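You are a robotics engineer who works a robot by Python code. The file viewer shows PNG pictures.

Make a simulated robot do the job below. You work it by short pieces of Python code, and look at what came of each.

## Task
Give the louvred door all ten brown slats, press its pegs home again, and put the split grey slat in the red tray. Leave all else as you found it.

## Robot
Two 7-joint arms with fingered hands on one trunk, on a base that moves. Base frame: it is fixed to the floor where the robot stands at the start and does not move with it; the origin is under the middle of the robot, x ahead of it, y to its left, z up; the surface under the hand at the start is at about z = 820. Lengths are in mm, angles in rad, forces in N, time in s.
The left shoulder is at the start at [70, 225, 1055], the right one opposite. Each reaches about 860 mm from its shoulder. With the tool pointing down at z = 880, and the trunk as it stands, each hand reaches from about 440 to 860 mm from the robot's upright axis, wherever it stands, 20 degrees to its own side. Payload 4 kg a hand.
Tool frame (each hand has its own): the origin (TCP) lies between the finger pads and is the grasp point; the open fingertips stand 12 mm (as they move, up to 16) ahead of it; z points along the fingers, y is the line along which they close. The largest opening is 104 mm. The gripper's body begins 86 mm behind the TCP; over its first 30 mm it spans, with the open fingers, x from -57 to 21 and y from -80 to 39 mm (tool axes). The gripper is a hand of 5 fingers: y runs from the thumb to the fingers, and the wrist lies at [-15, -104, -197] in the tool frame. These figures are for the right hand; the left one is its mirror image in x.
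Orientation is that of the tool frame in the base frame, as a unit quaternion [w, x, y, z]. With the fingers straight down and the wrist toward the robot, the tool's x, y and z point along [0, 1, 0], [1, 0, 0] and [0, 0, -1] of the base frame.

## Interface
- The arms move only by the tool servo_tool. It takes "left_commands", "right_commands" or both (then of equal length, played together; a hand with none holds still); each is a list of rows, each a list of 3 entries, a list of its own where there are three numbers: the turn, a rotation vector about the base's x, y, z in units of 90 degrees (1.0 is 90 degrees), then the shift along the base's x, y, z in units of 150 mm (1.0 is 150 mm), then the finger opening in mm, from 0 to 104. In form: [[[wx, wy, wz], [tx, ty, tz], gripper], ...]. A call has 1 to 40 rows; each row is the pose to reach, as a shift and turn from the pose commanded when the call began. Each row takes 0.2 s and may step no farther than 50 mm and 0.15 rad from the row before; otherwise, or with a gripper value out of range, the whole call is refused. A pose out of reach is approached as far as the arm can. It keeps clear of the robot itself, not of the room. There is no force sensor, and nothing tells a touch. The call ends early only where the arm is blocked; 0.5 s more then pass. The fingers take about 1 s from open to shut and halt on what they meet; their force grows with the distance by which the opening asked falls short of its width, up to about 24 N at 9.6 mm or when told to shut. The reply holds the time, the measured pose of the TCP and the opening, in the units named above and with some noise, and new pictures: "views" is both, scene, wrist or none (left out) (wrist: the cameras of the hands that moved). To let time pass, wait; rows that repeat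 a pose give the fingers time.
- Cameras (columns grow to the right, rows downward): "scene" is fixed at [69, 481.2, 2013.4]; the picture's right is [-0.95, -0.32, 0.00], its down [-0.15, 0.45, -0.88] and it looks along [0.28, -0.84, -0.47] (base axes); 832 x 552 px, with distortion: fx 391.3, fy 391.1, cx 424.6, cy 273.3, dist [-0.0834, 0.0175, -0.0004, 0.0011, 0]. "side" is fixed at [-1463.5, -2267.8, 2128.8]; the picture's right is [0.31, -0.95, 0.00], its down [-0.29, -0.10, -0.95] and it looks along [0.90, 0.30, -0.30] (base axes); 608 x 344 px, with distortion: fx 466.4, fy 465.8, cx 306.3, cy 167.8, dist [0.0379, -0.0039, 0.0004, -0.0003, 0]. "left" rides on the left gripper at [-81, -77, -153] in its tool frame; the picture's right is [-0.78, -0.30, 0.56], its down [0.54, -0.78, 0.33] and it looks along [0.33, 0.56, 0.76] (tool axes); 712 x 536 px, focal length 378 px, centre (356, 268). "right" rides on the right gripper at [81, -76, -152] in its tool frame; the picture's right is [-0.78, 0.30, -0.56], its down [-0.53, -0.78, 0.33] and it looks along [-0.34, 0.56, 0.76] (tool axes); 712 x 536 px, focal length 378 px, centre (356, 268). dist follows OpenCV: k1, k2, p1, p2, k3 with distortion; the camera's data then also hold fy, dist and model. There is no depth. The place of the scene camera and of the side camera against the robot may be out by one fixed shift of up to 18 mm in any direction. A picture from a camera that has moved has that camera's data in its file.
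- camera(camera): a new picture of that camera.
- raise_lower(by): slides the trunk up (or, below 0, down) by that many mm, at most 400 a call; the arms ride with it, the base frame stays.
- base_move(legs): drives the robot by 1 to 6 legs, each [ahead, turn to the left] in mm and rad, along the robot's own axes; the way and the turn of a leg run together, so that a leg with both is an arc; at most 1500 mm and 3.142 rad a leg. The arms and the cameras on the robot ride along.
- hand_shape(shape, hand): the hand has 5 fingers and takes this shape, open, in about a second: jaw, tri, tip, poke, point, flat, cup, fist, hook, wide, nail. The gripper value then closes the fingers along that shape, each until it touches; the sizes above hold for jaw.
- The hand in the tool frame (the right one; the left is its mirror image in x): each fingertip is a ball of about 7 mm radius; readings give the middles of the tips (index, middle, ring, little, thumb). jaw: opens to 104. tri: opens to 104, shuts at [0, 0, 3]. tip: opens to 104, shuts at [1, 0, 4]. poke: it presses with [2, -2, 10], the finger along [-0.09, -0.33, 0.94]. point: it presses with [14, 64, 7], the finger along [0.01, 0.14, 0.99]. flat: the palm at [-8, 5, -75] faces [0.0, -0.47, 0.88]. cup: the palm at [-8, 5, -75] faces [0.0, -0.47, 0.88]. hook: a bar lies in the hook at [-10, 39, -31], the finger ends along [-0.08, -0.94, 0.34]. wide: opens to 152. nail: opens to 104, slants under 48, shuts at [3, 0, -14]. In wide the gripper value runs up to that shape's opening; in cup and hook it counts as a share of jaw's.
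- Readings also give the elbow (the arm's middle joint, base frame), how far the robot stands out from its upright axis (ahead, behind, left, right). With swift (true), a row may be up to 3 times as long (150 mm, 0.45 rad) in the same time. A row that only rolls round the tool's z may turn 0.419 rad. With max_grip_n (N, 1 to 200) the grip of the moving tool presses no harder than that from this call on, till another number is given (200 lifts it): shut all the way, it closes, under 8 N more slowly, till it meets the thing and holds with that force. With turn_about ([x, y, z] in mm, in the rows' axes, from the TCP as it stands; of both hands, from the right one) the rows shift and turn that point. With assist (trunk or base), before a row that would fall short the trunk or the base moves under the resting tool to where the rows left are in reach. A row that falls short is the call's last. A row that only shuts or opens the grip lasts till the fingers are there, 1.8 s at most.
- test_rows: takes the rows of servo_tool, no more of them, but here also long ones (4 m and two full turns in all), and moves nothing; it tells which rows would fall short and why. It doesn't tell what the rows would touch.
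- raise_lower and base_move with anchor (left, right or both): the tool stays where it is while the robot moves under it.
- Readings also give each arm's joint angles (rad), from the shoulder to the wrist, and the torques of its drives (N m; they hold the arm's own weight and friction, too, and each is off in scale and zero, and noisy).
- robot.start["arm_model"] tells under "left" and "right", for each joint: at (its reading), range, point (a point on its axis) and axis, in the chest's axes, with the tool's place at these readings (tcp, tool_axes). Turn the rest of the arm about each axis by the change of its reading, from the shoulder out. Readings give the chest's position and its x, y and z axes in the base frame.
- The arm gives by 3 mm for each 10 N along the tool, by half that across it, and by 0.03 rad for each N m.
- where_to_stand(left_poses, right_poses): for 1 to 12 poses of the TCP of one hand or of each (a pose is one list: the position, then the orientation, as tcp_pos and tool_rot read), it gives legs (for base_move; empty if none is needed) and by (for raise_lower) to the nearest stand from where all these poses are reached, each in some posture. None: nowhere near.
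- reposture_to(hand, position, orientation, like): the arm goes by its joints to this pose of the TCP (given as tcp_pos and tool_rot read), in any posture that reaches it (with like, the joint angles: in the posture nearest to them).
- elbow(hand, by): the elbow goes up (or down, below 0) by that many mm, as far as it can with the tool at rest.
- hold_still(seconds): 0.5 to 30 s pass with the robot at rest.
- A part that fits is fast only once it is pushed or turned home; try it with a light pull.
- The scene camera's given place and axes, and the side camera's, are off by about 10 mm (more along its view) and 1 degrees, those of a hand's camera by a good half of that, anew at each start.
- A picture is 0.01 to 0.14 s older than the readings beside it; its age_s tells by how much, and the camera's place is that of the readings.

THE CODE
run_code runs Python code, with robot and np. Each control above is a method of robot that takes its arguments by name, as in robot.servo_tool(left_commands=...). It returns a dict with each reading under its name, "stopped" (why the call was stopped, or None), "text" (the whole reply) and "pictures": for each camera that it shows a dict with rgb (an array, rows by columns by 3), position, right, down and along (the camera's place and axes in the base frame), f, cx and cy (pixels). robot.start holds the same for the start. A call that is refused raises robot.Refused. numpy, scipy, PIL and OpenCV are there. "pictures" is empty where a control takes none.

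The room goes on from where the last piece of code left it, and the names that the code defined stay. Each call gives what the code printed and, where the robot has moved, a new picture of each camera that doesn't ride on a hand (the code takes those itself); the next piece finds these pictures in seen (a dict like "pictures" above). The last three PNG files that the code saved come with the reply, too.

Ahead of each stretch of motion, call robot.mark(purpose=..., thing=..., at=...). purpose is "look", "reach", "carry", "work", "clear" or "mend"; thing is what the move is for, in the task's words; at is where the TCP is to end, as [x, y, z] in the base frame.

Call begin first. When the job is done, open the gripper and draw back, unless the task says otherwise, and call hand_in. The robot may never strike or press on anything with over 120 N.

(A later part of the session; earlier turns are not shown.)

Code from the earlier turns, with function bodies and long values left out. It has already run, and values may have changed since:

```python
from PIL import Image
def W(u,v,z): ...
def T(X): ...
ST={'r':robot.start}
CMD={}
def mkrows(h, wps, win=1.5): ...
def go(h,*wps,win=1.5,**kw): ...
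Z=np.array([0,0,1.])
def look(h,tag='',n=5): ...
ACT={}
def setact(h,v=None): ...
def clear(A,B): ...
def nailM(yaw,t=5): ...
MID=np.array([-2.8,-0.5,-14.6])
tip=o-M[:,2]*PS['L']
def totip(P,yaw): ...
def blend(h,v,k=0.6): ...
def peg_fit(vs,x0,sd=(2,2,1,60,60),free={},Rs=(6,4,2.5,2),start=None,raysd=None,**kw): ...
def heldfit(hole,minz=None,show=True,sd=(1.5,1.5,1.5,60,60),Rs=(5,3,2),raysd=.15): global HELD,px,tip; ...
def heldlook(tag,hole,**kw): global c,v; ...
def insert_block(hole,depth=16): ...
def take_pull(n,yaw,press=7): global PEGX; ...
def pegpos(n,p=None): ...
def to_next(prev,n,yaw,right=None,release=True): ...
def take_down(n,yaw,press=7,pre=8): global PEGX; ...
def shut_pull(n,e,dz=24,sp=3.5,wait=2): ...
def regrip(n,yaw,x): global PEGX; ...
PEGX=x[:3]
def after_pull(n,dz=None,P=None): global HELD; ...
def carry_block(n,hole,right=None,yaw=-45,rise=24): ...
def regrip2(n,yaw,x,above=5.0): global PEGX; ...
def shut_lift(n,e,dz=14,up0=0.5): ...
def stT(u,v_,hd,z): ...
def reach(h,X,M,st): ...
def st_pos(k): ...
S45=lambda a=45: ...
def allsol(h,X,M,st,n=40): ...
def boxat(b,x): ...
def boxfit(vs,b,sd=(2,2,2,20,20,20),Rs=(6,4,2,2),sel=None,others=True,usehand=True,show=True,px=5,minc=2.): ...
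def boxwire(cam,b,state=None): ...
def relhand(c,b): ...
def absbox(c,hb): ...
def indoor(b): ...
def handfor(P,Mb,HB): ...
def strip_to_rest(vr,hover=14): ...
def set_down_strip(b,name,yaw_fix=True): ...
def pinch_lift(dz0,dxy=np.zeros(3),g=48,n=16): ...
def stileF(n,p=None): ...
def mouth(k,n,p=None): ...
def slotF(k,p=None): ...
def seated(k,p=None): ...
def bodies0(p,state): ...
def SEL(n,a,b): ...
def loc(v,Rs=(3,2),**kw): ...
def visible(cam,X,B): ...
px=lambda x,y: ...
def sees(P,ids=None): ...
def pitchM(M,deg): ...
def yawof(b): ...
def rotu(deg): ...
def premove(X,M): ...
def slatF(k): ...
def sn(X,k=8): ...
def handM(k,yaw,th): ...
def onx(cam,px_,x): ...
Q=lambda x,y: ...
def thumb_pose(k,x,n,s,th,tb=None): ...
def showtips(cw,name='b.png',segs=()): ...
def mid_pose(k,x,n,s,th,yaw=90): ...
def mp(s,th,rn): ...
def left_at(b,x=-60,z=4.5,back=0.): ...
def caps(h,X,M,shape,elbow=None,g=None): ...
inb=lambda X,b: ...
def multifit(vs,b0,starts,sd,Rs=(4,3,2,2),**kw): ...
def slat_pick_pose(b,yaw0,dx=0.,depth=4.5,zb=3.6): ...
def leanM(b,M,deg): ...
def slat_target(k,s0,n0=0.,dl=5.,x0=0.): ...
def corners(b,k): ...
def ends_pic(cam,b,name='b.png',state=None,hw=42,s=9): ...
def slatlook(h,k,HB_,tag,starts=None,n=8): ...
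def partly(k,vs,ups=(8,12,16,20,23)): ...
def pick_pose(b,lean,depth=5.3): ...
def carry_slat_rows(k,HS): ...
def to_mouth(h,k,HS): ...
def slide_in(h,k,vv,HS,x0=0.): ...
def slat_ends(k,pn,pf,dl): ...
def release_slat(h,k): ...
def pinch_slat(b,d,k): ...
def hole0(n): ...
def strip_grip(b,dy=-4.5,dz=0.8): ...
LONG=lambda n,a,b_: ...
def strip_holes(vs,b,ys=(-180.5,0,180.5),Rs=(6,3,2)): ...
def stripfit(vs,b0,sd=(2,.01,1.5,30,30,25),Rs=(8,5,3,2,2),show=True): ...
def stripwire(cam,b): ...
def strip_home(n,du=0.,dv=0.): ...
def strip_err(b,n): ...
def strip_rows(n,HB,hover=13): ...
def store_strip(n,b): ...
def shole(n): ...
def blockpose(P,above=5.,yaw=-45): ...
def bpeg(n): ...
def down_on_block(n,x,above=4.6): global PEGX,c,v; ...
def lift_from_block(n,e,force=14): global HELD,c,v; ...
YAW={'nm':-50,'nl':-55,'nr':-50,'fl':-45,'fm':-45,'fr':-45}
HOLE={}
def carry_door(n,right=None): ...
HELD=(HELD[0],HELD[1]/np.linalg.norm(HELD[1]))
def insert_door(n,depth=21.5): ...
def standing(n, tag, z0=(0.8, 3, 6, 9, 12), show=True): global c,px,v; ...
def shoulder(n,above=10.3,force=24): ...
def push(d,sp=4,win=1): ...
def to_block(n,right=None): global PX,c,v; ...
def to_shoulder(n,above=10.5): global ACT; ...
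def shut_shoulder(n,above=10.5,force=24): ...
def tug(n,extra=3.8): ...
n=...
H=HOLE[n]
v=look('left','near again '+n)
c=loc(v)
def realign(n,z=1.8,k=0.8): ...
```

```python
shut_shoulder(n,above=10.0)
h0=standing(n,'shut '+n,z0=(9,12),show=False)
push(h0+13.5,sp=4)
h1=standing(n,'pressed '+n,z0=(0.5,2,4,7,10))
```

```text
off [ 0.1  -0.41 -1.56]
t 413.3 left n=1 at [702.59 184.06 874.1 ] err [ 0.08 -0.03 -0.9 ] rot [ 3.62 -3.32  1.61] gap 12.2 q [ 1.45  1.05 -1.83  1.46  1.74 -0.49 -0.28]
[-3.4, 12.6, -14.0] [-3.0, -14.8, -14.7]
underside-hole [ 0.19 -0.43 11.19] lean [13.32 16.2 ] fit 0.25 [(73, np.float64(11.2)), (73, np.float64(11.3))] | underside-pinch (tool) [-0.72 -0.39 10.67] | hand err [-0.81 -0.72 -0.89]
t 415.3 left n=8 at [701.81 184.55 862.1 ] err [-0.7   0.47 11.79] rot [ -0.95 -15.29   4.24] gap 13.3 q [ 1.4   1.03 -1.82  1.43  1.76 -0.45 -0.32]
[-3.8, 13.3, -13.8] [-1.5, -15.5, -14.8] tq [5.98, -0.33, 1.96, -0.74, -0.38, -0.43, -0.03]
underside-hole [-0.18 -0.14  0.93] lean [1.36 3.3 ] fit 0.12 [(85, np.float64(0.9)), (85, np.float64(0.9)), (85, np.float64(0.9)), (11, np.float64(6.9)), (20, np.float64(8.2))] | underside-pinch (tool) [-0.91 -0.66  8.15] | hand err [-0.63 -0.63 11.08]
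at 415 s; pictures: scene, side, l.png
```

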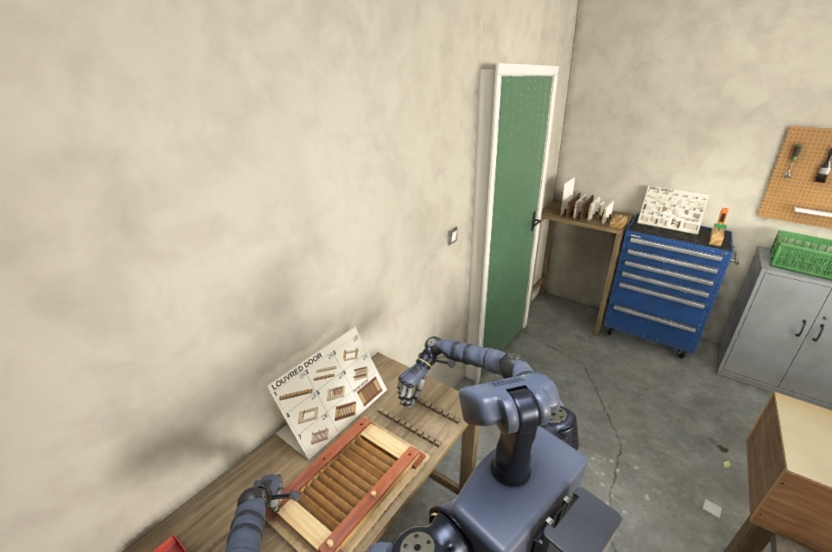

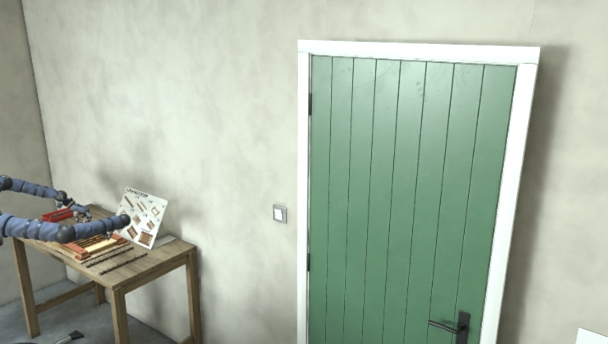

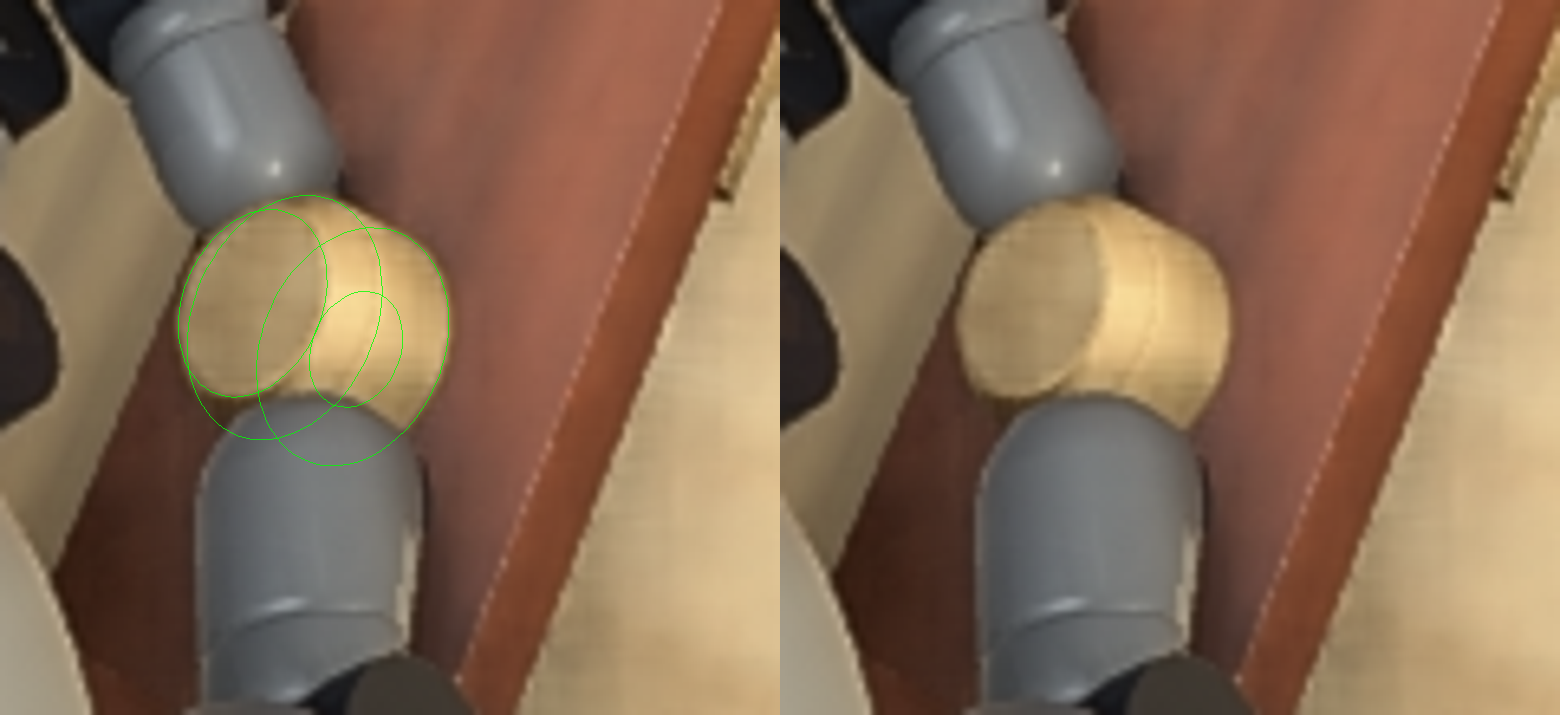

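```python
h=tug(n)
if h<1.6:
    Image.open('l.png').save('tug.png')
    n='fm';x=to_block(n)
```

```text
t 417.3 left n=5 at [700.76 185.59 866.3 ] err [-1.75  1.5   0.81] rot [ 4.65 -5.03  1.68] gap 11.4 q [ 1.41  1.04 -1.82  1.45  1.74 -0.47 -0.29]
[-3.1, 13.7, -13.0] [-4.3, -14.3, -14.5] [13.26, 2.64, 7.91, -1.16, 0.2, 0.63, 0.08]
underside-hole [-0.19 -0.13  0.72] lean [ 0.74 -8.28] fit 0.18 [(73, np.float64(0.7)), (73, np.float64(0.8)), (73, np.float64(0.8))] | underside-pinch (tool) [-0.87  0.28 10.95] | hand err [-1.57  0.17 -1.62]
clear 439.9
16 rows: every row is in reach
left fingertips at the last pose, as now bent (base frame): [[600.0, 309.0, 879.0], [598.0, 336.0, 913.0], [611.0, 347.0, 920.0], [621.0, 354.0, 926.0], [582.0, 341.0, 878.0]]
t 422.9 left n=16 at [473.13 483.77 866.2 ] err [-0.74 -0.79  0.57] rot [ 2.28 -0.46  3.7 ] gap 23.9 q [ 1.57  1.92 -2.05  1.6   2.38 -0.76 -1.4 ]

215 left over block fm (337, 0.23) [-1.15 -0.34 -0.39 -0.06  0.17 -1.07]
peg at [-0.57  0.54  1.78] lean [-1.88  2.71] fit 0.15
at 423 s; pictures: scene, side, tug.png, l.png
```

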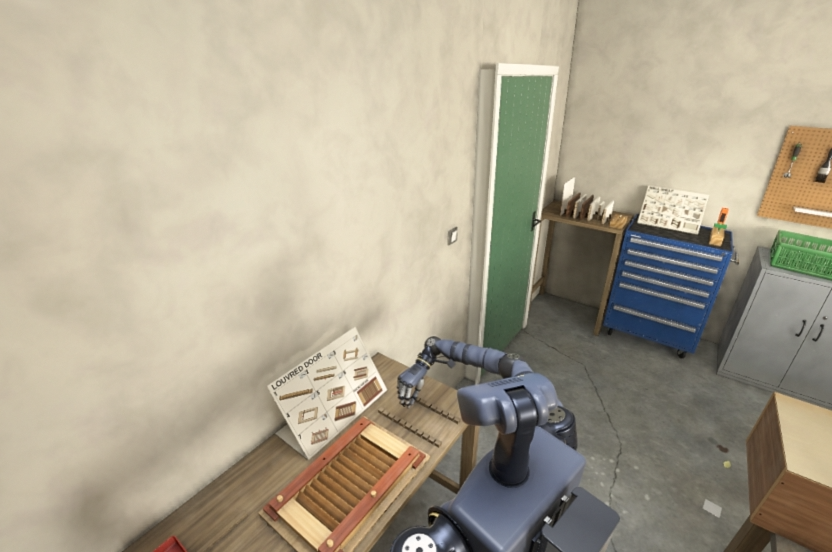

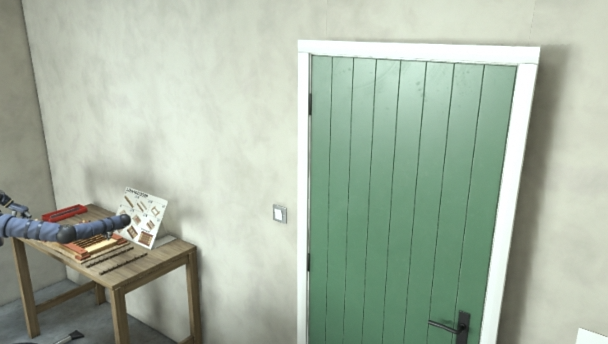

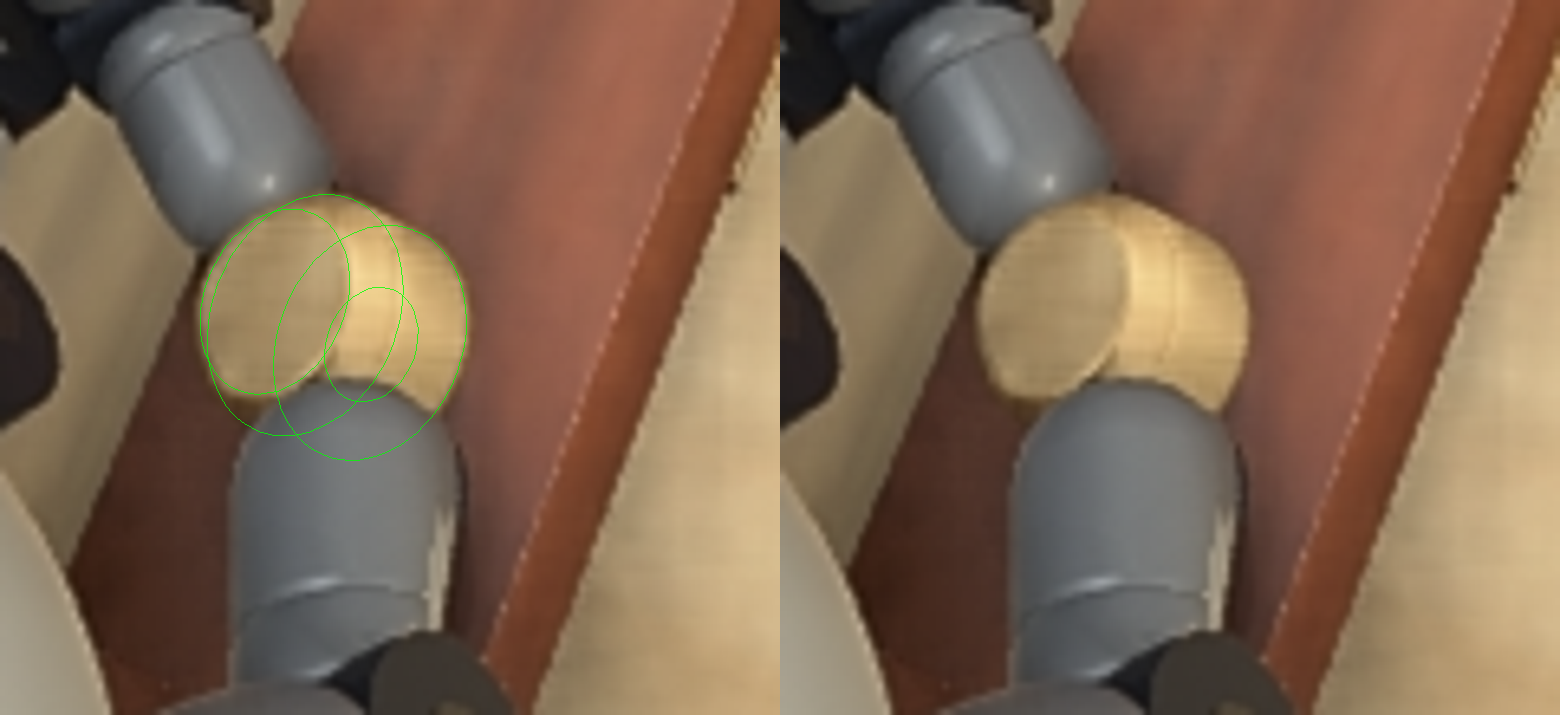

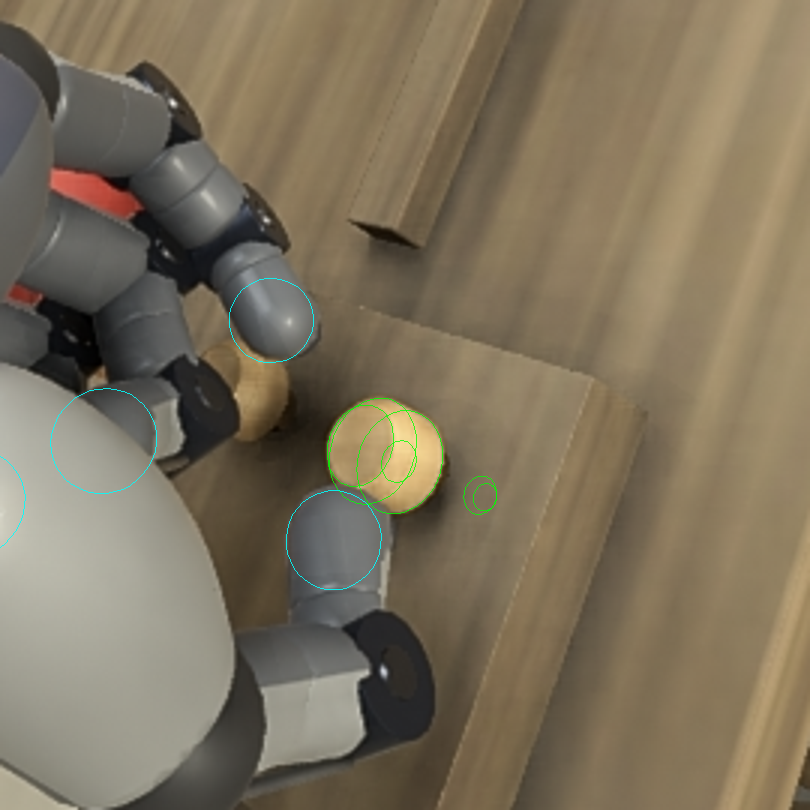

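```python
def fetch(n,x,right=None):
    e=down_on_block(n,x)
    ok=np.abs(e[:2]).max()<2.5 and abs(e[2])<3.5 and lift_from_block(n,e);print(ok)
    if ok:
        ok=carry_door(n,right);print(ok)
        if n in HOLE: heldfit(HOLE[n],sd=(.5,.5,.5,20,20),Rs=(2,1.5,1.5))
    return ok
ok=fetch(n,x)
```

```text
t 424.1 left n=5 at [472.55 485.68 842.1 ] err [-1.46  0.57 -1.11] rot [ 0.31 -0.51  2.62] gap 23.2 q [ 1.61  1.88 -2.15  1.56  2.45 -0.72 -1.48]
peg at [ 0.11  0.02 -0.48] lean [-1.77  3.11] fit 0.18
head off the pinch [-0.51  0.72 -1.31]
shift [ 0.23 -0.81  1.4 ]
t 427.1 left n=3 at [472.32 484.04 855.3 ] err [-1.92 -0.27  0.69] rot [-1.51 -1.51  5.02] gap 12.3 q [ 1.58  1.9  -2.1   1.58  2.41 -0.74 -1.44]
[-3.4, 12.7, -13.3] [-2.9, -13.8, -16.0]
risen [-0.73 -0.02 11.4 ] [ -9.25 -10.3 ] fit 0.17 (array([-3.43, -0.58, -9.81]), array([-0.01,  0.07, -1.  ])) [85, 85, 85, 86]
True
clear 264.6
23 rows: every row is in reach
left fingertips at the last pose, as now bent (base frame): [[674.0, -212.0, 875.0], [676.0, -191.0, 919.0], [689.0, -180.0, 925.0], [699.0, -173.0, 930.0], [661.0, -188.0, 875.0]]
t 432.0 left n=22 at [699.97   6.54 896.4 ] err [-1.01  1.73 -0.58] rot [-1.38 -7.09  1.37] gap 12.2 q [ 1.39  0.7  -1.68  1.46  1.24 -0.65  0.34]
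held [-3.54 -0.89 -9.56] [-0.043, 0.045, -0.998] lean [ -3.58 -42.07] fit 0.13 tip-hole [-0.37  2.69  9.96] dp [-0.89 -0.08  0.23  2.8   0.13  0.29]
hole off the model [-0.05 -0.6   0.  ] r 4.42 fit 0.11
t 432.9 left n=3 at [700.81   3.45 887.7 ] err [-0.95  0.89 -1.36] rot [-1.06 -2.19  1.75] gap 12.2 q [ 1.38  0.68 -1.67  1.4   1.33 -0.65  0.26]
held [-3.52 -0.88 -9.57] [-0.042, 0.044, -0.998] lean [-1.08  3.33] fit 0.17 tip-hole [ 0.83 -0.42  1.1 ] dp [ 0.05 -0.93 -0.02  0.48 -0.21 -0.36]
True
held [-3.51 -0.88 -9.57] [-0.041, 0.044, -0.998] lean [-1.45  3.85] fit 0.17 tip-hole [ 0.82 -0.43  1.1 ] dp [ 0.05 -0.93 -0.02  0.48 -0.21 -0.36]
at 433 s; pictures: scene, side, l.png
```

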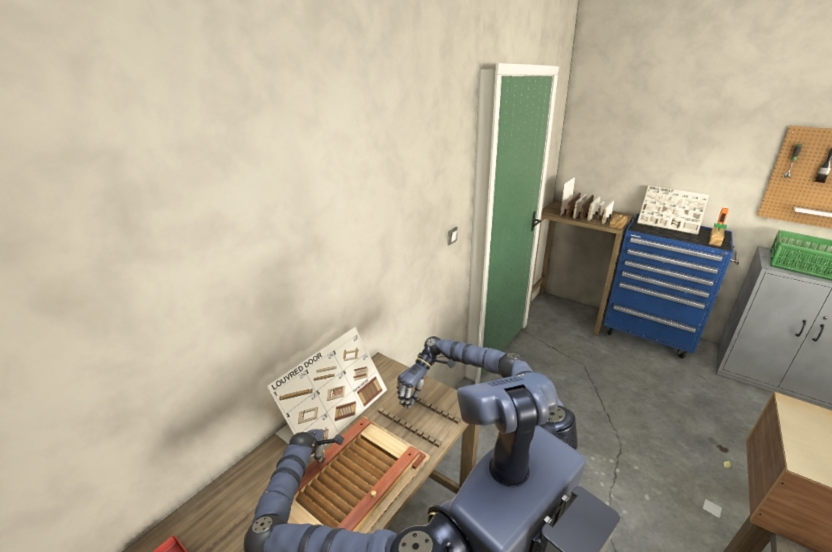

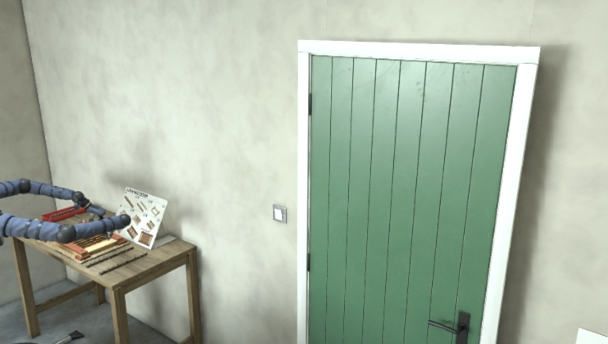

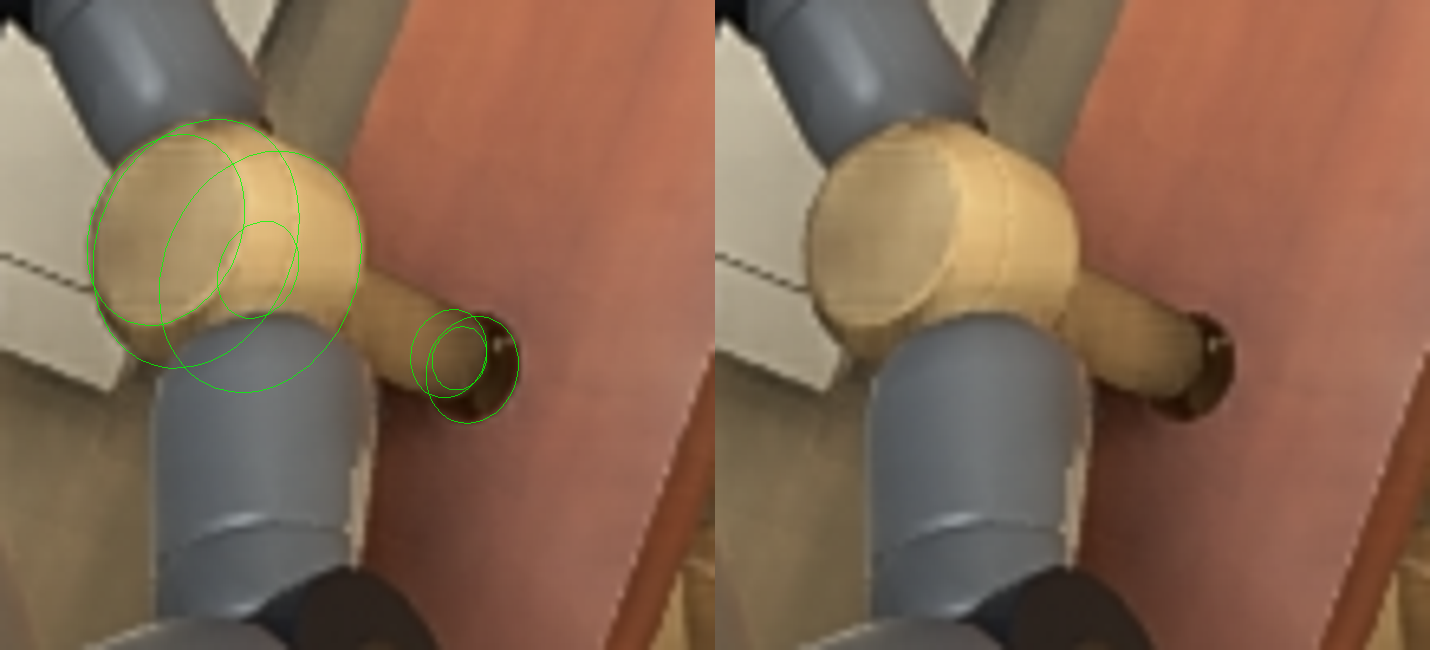

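```python
insert_door(n,depth=21.5);print(T(ACT['left'][0]),ST['r']['left_joint torques'])
if (tip-HOLE[n])[2]<-15.5:
    Image.open('l.png').save('in.png');h0=to_shoulder(n,above=10.4)
```

```text
t 434.7 left n=7 at [699.23   3.17 868.6 ] err [-1.65  0.23  2.12] rot [-5.33  0.12  5.19] gap 12.9 q [ 1.34  0.67 -1.67  1.38  1.31 -0.62  0.26]
held [-3.09 -0.81 -9.85] [-0.02, 0.054, -0.998] lean [-4.69 26.42] fit 0.20 tip-hole [ -0.78  -0.47 -16.73] dp [ 0.68 -0.78  0.83  1.27 -0.38  0.06]
[-1.08 -0.69  3.2 ] [11.78, 0.94, 5.27, -1.9, -0.38, 0.16, -0.06]
t 435.9 left n=4 at [700.83   1.68 876.4 ] err [-0.25 -1.61 -0.2 ] rot [ 0.18 -0.51  1.67] gap 20.1 q [ 1.35  0.68 -1.67  1.43  1.19 -0.61  0.36]
underside-hole [-0.16 -0.33 13.55] lean [-4.5   2.87] fit 0.21 [(20, np.float64(6.6)), (16, np.float64(8.0)), (74, np.float64(13.5)), (74, np.float64(13.5))] | underside-pinch (tool) [ 0.18 -1.27 10.  ] | hand err [-0.79 -1.87 -0.74]
at 436 s; pictures: scene, side, in.png, l.png
```

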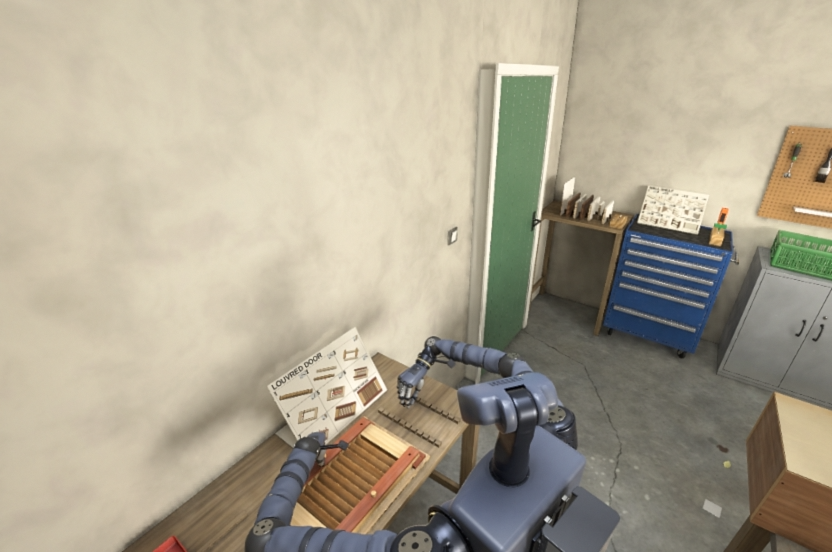

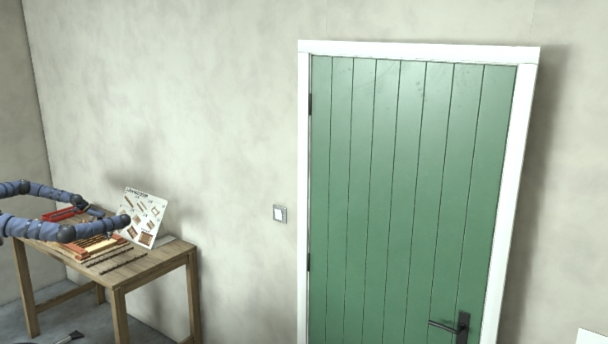

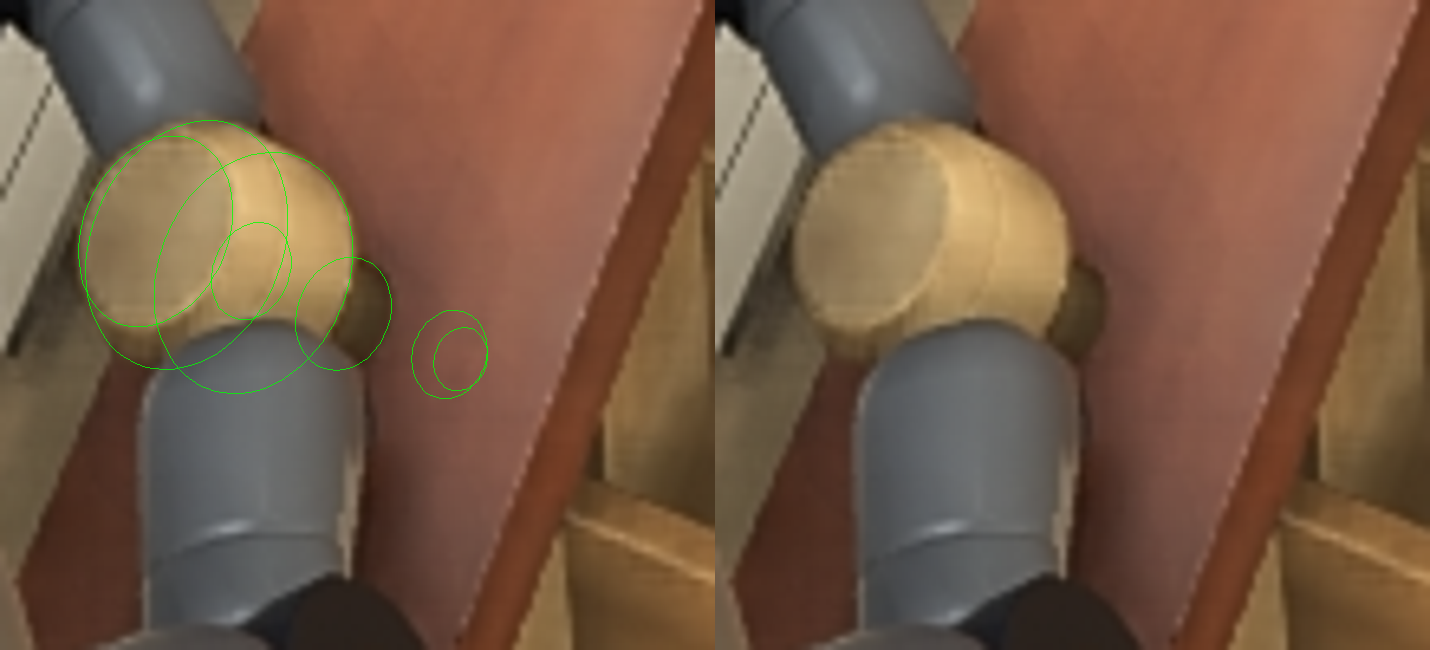

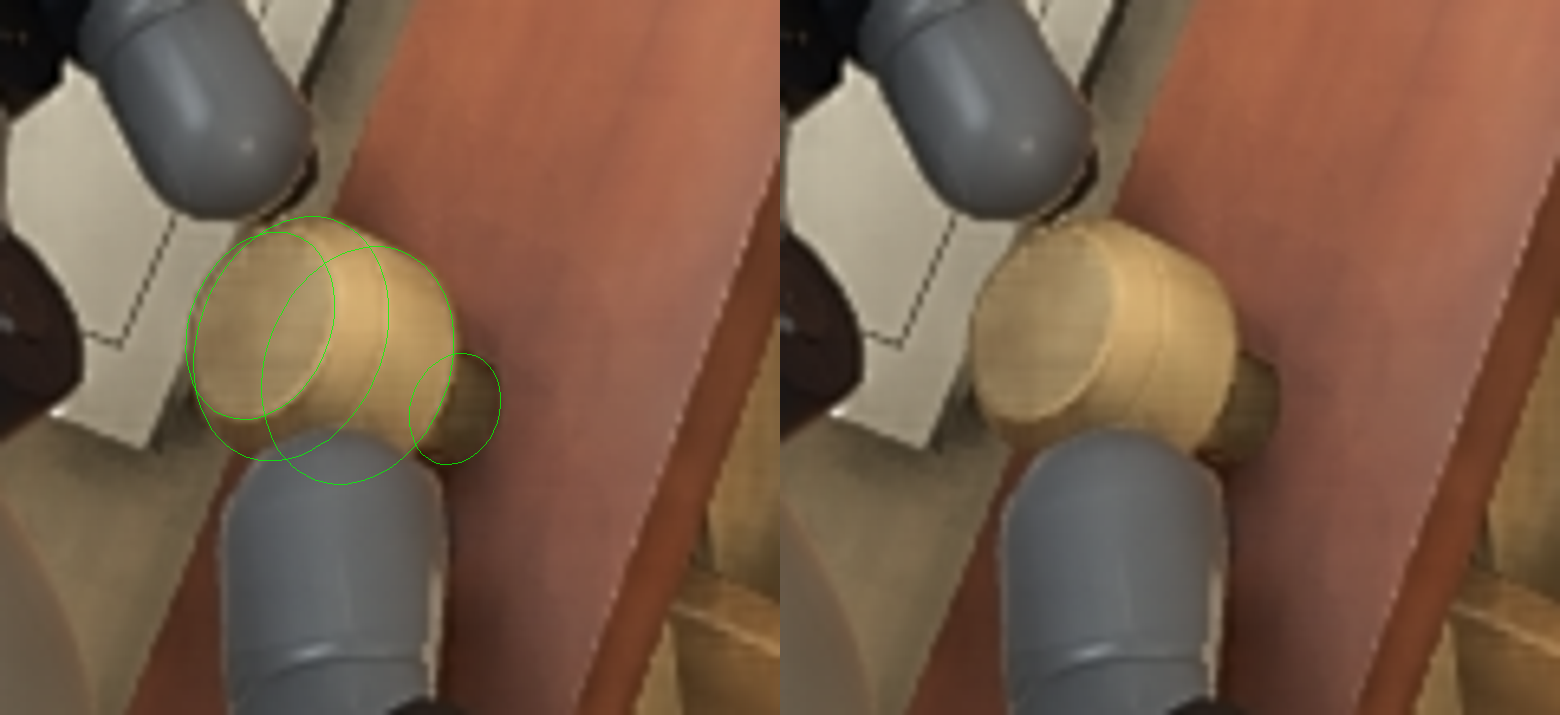

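```python
shut_shoulder(n,above=10.5)
h0=standing(n,'shut '+n,z0=(9,12,14),show=False)
push(h0+15,sp=4)
h1=standing(n,'pressed '+n,z0=(0.5,2,4,7,10))
```

```text
off [0.13 0.17 0.47]
t 437.0 left n=1 at [700.5   2.1 876.9] err [-0.59 -1.19  0.3 ] rot [1.85 0.59 3.62] gap 12.7 q [ 1.35  0.68 -1.67  1.43  1.19 -0.61  0.36]
[-2.6, 13.0, -14.0] [-3.0, -14.9, -14.5]
underside-hole [-0.18 -0.3  13.56] lean [ 3.92 10.09] fit 0.22 [(14, np.float64(9.8)), (73, np.float64(13.5)), (74, np.float64(13.6))] | underside-pinch (tool) [-0.01 -0.85 10.38] | hand err [-0.99 -1.39 -0.39]
t 439.1 left n=9 at [700.14   1.88 862.7 ] err [-0.94 -1.41 14.66] rot [ -8.85 -12.81   4.17] gap 13.9 q [ 1.31  0.67 -1.67  1.4   1.17 -0.57  0.35]
[-2.6, 13.0, -14.0] [-2.2, -15.0, -16.3] tq [5.33, 1.51, 0.85, -2.83, -0.48, -0.66, -0.13]
underside-hole [ 0.07 -0.12  0.77] lean [1.41 6.36] fit 0.20 [(79, np.float64(0.7)), (79, np.float64(0.8)), (79, np.float64(0.8)), (12, np.float64(6.4)), (7, np.float64(9.9))] | underside-pinch (tool) [-0.16 -0.11  7.66] | hand err [-0.95 -0.78 12.64]
at 440 s; pictures: scene, side, l.png
```

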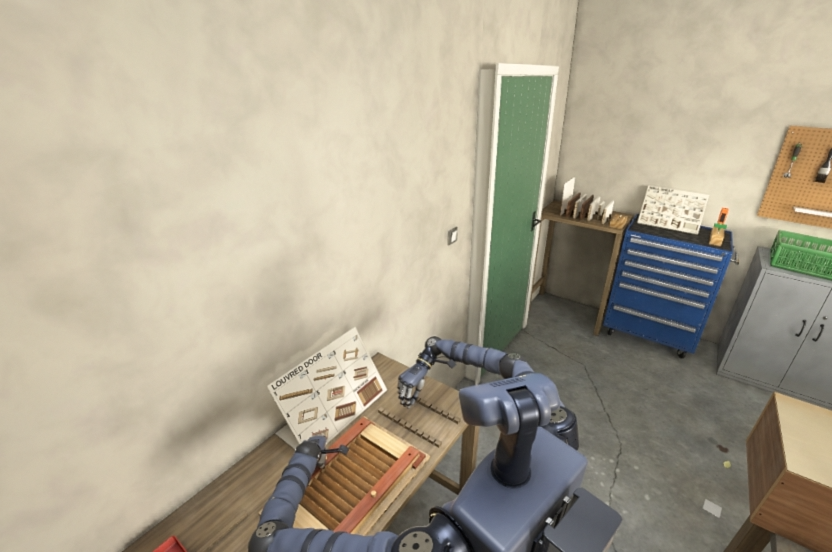

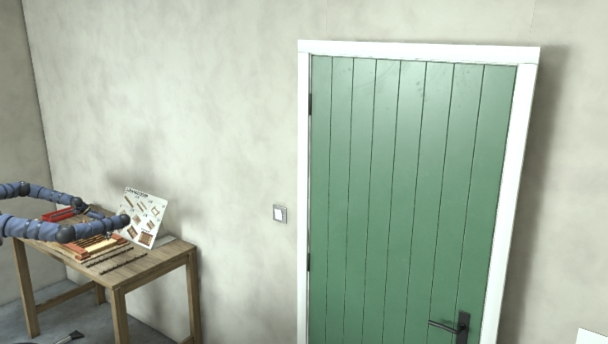

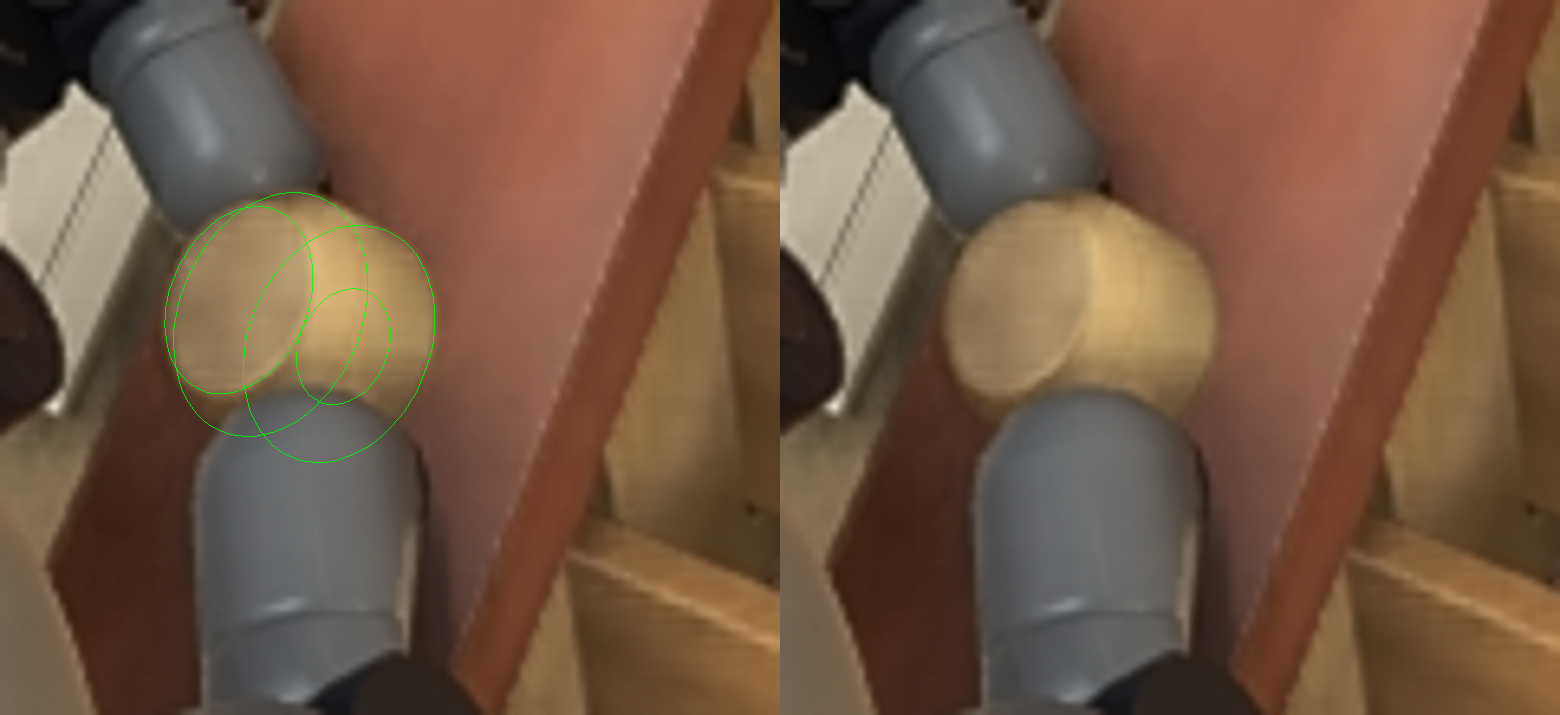

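```python
h=tug(n,4.2)
if h<1.6:
    Image.open('l.png').save('tug.png')
    n='nr';x=to_block(n)
XR,MR=CMD['right']
for nn in('nr','fr'):
    M=nailM(YAW[nn],4.5)
    for dz in(0,60):
        X=shole(nn)+Z*(10+dz)-M@MID
        print(nn,dz,[round(clear(caps('left',X,M,'nail'),caps('right',XR+W(*d),MR,'tri'))[0]) for d in[(0,0,0),(-30,-80,20),(-60,-150,40),(-100,-150,40)]])
```

```text
t 441.4 left n=5 at [700.65   3.29 863.9 ] err [-0.43  0.01 -1.27] rot [2.58 3.26 1.63] gap 10.9 q [ 1.35  0.68 -1.7   1.42  1.19 -0.59  0.36]
[-3.4, 12.8, -13.4] [-1.2, -13.8, -15.5] [16.83, 2.39, 8.88, -1.11, -0.52, 0.86, 0.01]
underside-hole [0.02 0.19 0.95] lean [ 4.78 12.34] fit 0.20 [(68, np.float64(0.9)), (69, np.float64(0.9)), (68, np.float64(1.0))] | underside-pinch (tool) [ 0.01 -0.15  9.79] | hand err [-1.3  -0.45 -2.22]
clear 259.3
19 rows: every row is in reach
left fingertips at the last pose, as now bent (base frame): [[639.0, 296.0, 880.0], [637.0, 324.0, 913.0], [649.0, 335.0, 920.0], [658.0, 341.0, 926.0], [621.0, 330.0, 878.0]]
t 447.4 left n=19 at [513.04 483.21 866.5 ] err [-0.83 -1.07  0.87] rot [ 4.17  0.41 -2.59] gap 25.1 q [ 1.38  1.78 -1.91  1.51  2.51 -0.73 -1.44]

225 left over block nr (383, 0.18) [-0.88 -1.19  0.11 -0.36 -0.11 -0.22]
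peg at [-0.72 -0.2   1.38] lean [0.76 4.93] fit 0.18
nr 0 [83, 149, 219, 221]
nr 60 [67, 131, 202, 205]
fr 0 [79, 161, 234, 246]
fr 60 [92, 168, 238, 250]
at 447 s; pictures: scene, side, tug.png, l.png
```

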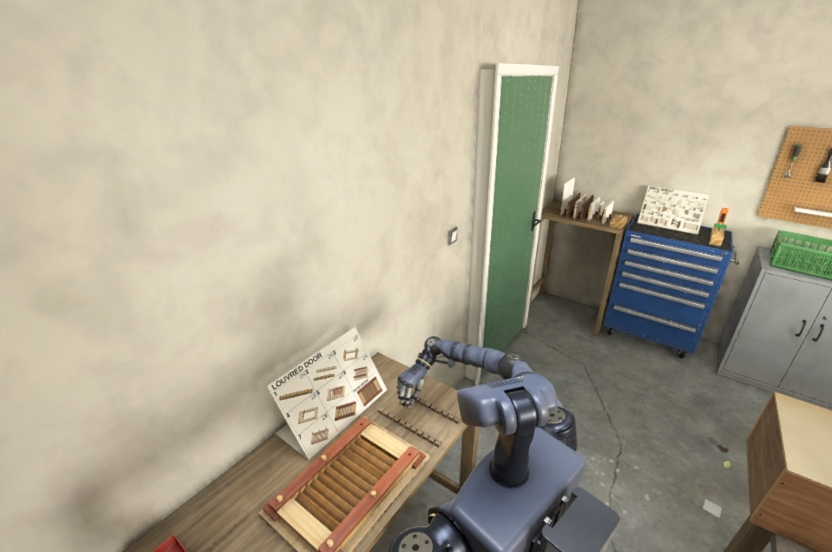

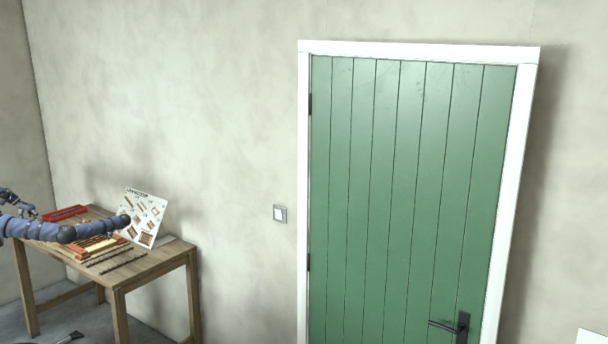

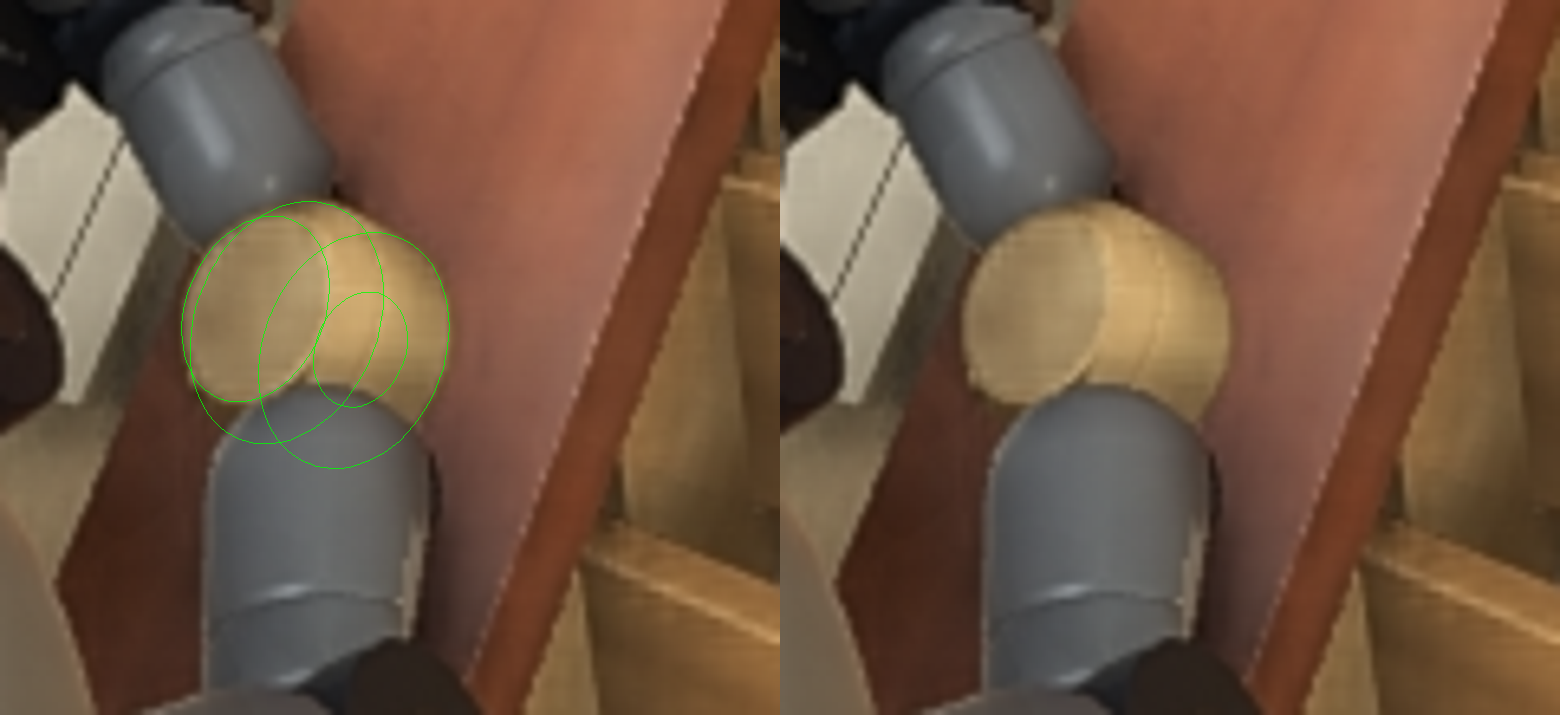

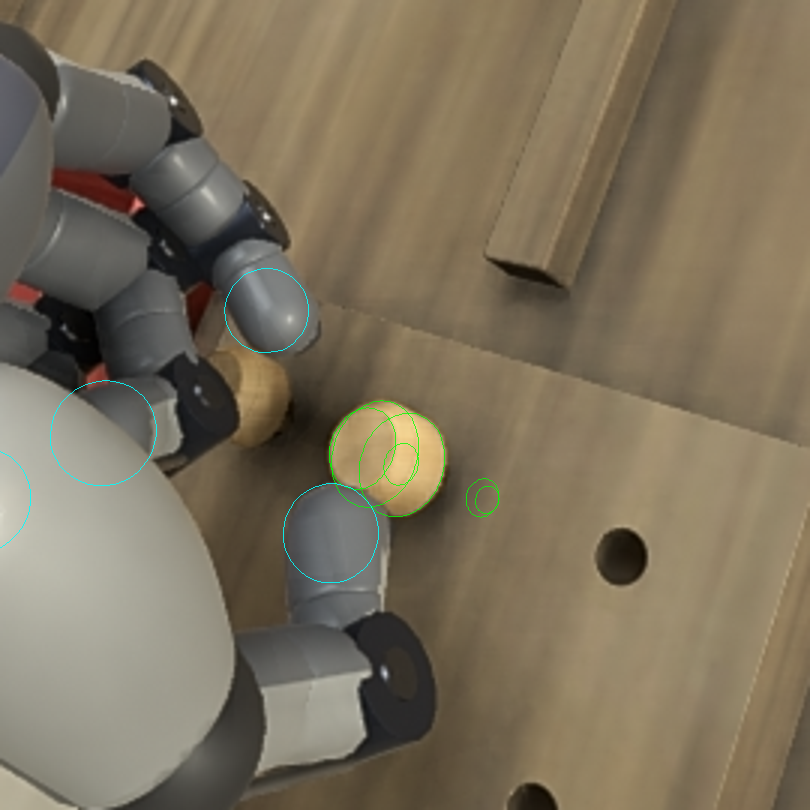

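```python
right=mkrows('right',[(XR+W(-30,-80,25),None,80,14)])
ok=fetch(n,x,right)
```

```text
t 448.8 left n=5 at [514.58 485.36 842.4 ] err [ 0.93  0.51 -0.46] rot [ 4.66 -0.06  0.47] gap 23.0 q [ 1.38  1.73 -1.99  1.46  2.61 -0.7  -1.54]
peg at [-0.25  0.06 -0.03] lean [-0.95 -1.1 ] fit 0.19
head off the pinch [-2.61 -0.24 -2.01]
False
at 449 s; pictures: scene, side, l.png
```

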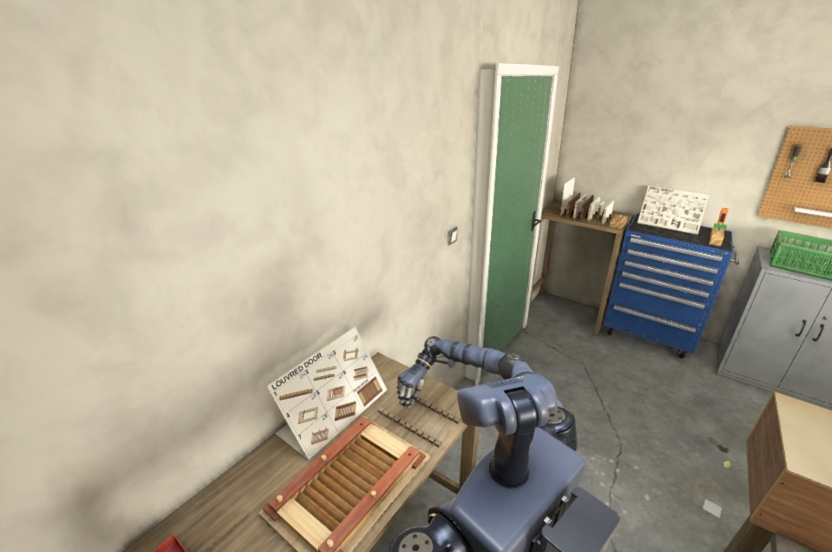

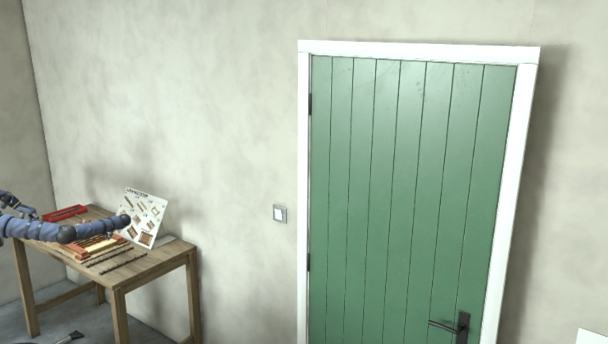

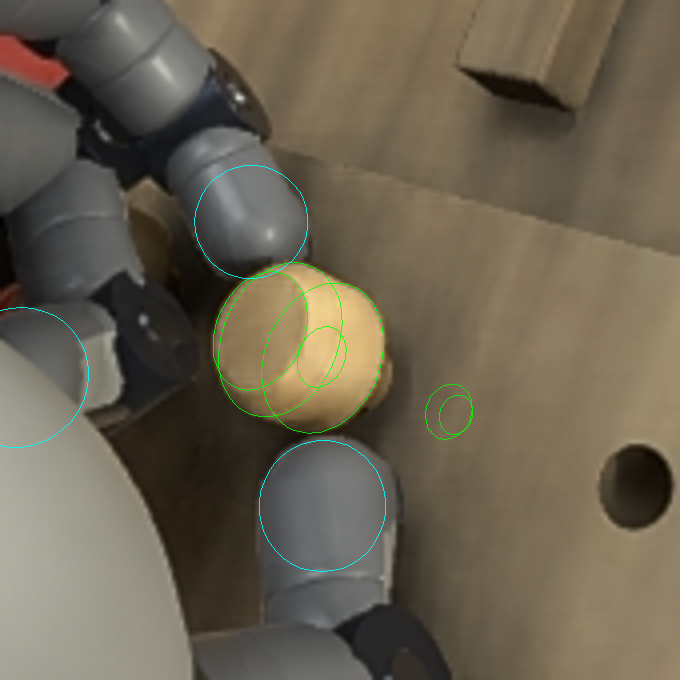

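```python
e=c['M'].T@(PEGX+Z*5-c['X'])-MID
ok=lift_from_block(n,e);print(ok)
if ok:
    Image.open('l.png').save('lift.png')
    ok=carry_door(n,right);print(ok)
    if n in HOLE: heldfit(HOLE[n],sd=(.5,.5,.5,20,20),Rs=(2,1.5,1.5))
```

```text
shift [-1.36 -1.59  1.92]
t 451.8 left n=3 at [512.2  482.54 855.4 ] err [-0.09 -0.73  0.62] rot [ 4.77 -0.09 -1.95] gap 12.0 q [ 1.37  1.76 -1.94  1.49  2.55 -0.71 -1.48]
[-4.1, 13.4, -12.7] [-3.1, -13.8, -16.0]
risen [ 0.34 -0.84  9.13] [39.06  6.53] fit 0.14 (array([-2.38, -0.96, -8.3 ]), array([-0.01,  0.11, -0.99])) [76, 75, 75, 24]
True
clear 139.5
26 rows: every row is in reach
left fingertips at the last pose, as now bent (base frame): [[406.0, -320.0, 876.0], [410.0, -297.0, 920.0], [424.0, -287.0, 926.0], [433.0, -281.0, 930.0], [396.0, -295.0, 876.0]]
right fingertips at the last pose, as now bent (base frame): [[398.0, -502.0, 979.0], [414.0, -508.0, 978.0], [415.0, -554.0, 1024.0], [426.0, -562.0, 1029.0], [395.0, -529.0, 969.0]]
t 457.0 left n=25 at [ 476.41 -177.15  896.9 ] err [-1.59 -0.41 -1.69] rot [ 7.08 -2.31  5.15] gap 0.1 q [ 1.17  0.36 -1.56  1.93  0.54 -1.14  1.06]
t 457.0 right n=25 at [ 534.47 -378.68  978.6 ] err [0.02 0.88 2.4 ] rot [ 2.14 -1.77 -0.37] gap 80.2 q [ 1.31  0.79 -1.34  0.93  2.42 -1.56 -1.58]
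held [-3.45 -0.46 -7.93] [-0.12, 0.154, -0.981] lean [ 85.24 -84.23] fit 0.27 tip-hole [0.04 3.35 8.34] dp [ 0.01  0.25 -0.18 -0.15 -0.02  0.1 ]
hole off the model [ 0.07 -0.51  0.  ] r 4.35 fit 0.08
t 458.0 left n=3 at [ 476.81 -177.45  891.5 ] err [-2.05  0.34 -0.33] rot [ 2.06 -0.58  1.16] gap 0.1 q [ 1.11  0.42 -1.53  1.93  0.54 -0.99  1.06]
held [-3.41 -0.31 -8.02] [-0.12, 0.152, -0.981] lean [-3.54  3.77] fit 0.51 tip-hole [-0.69  0.41  2.43] dp [ 0.   -0.17 -0.4  -0.01 -0.   -0.39]
True
held [-3.3  -0.13 -8.18] [-0.114, 0.149, -0.982] lean [-9.43  7.96] fit 0.31 tip-hole [-0.56  0.17  2.6 ] dp [ 0.   -0.17 -0.4  -0.01 -0.   -0.39]
at 458 s; pictures: scene, side, lift.png, l.png
```

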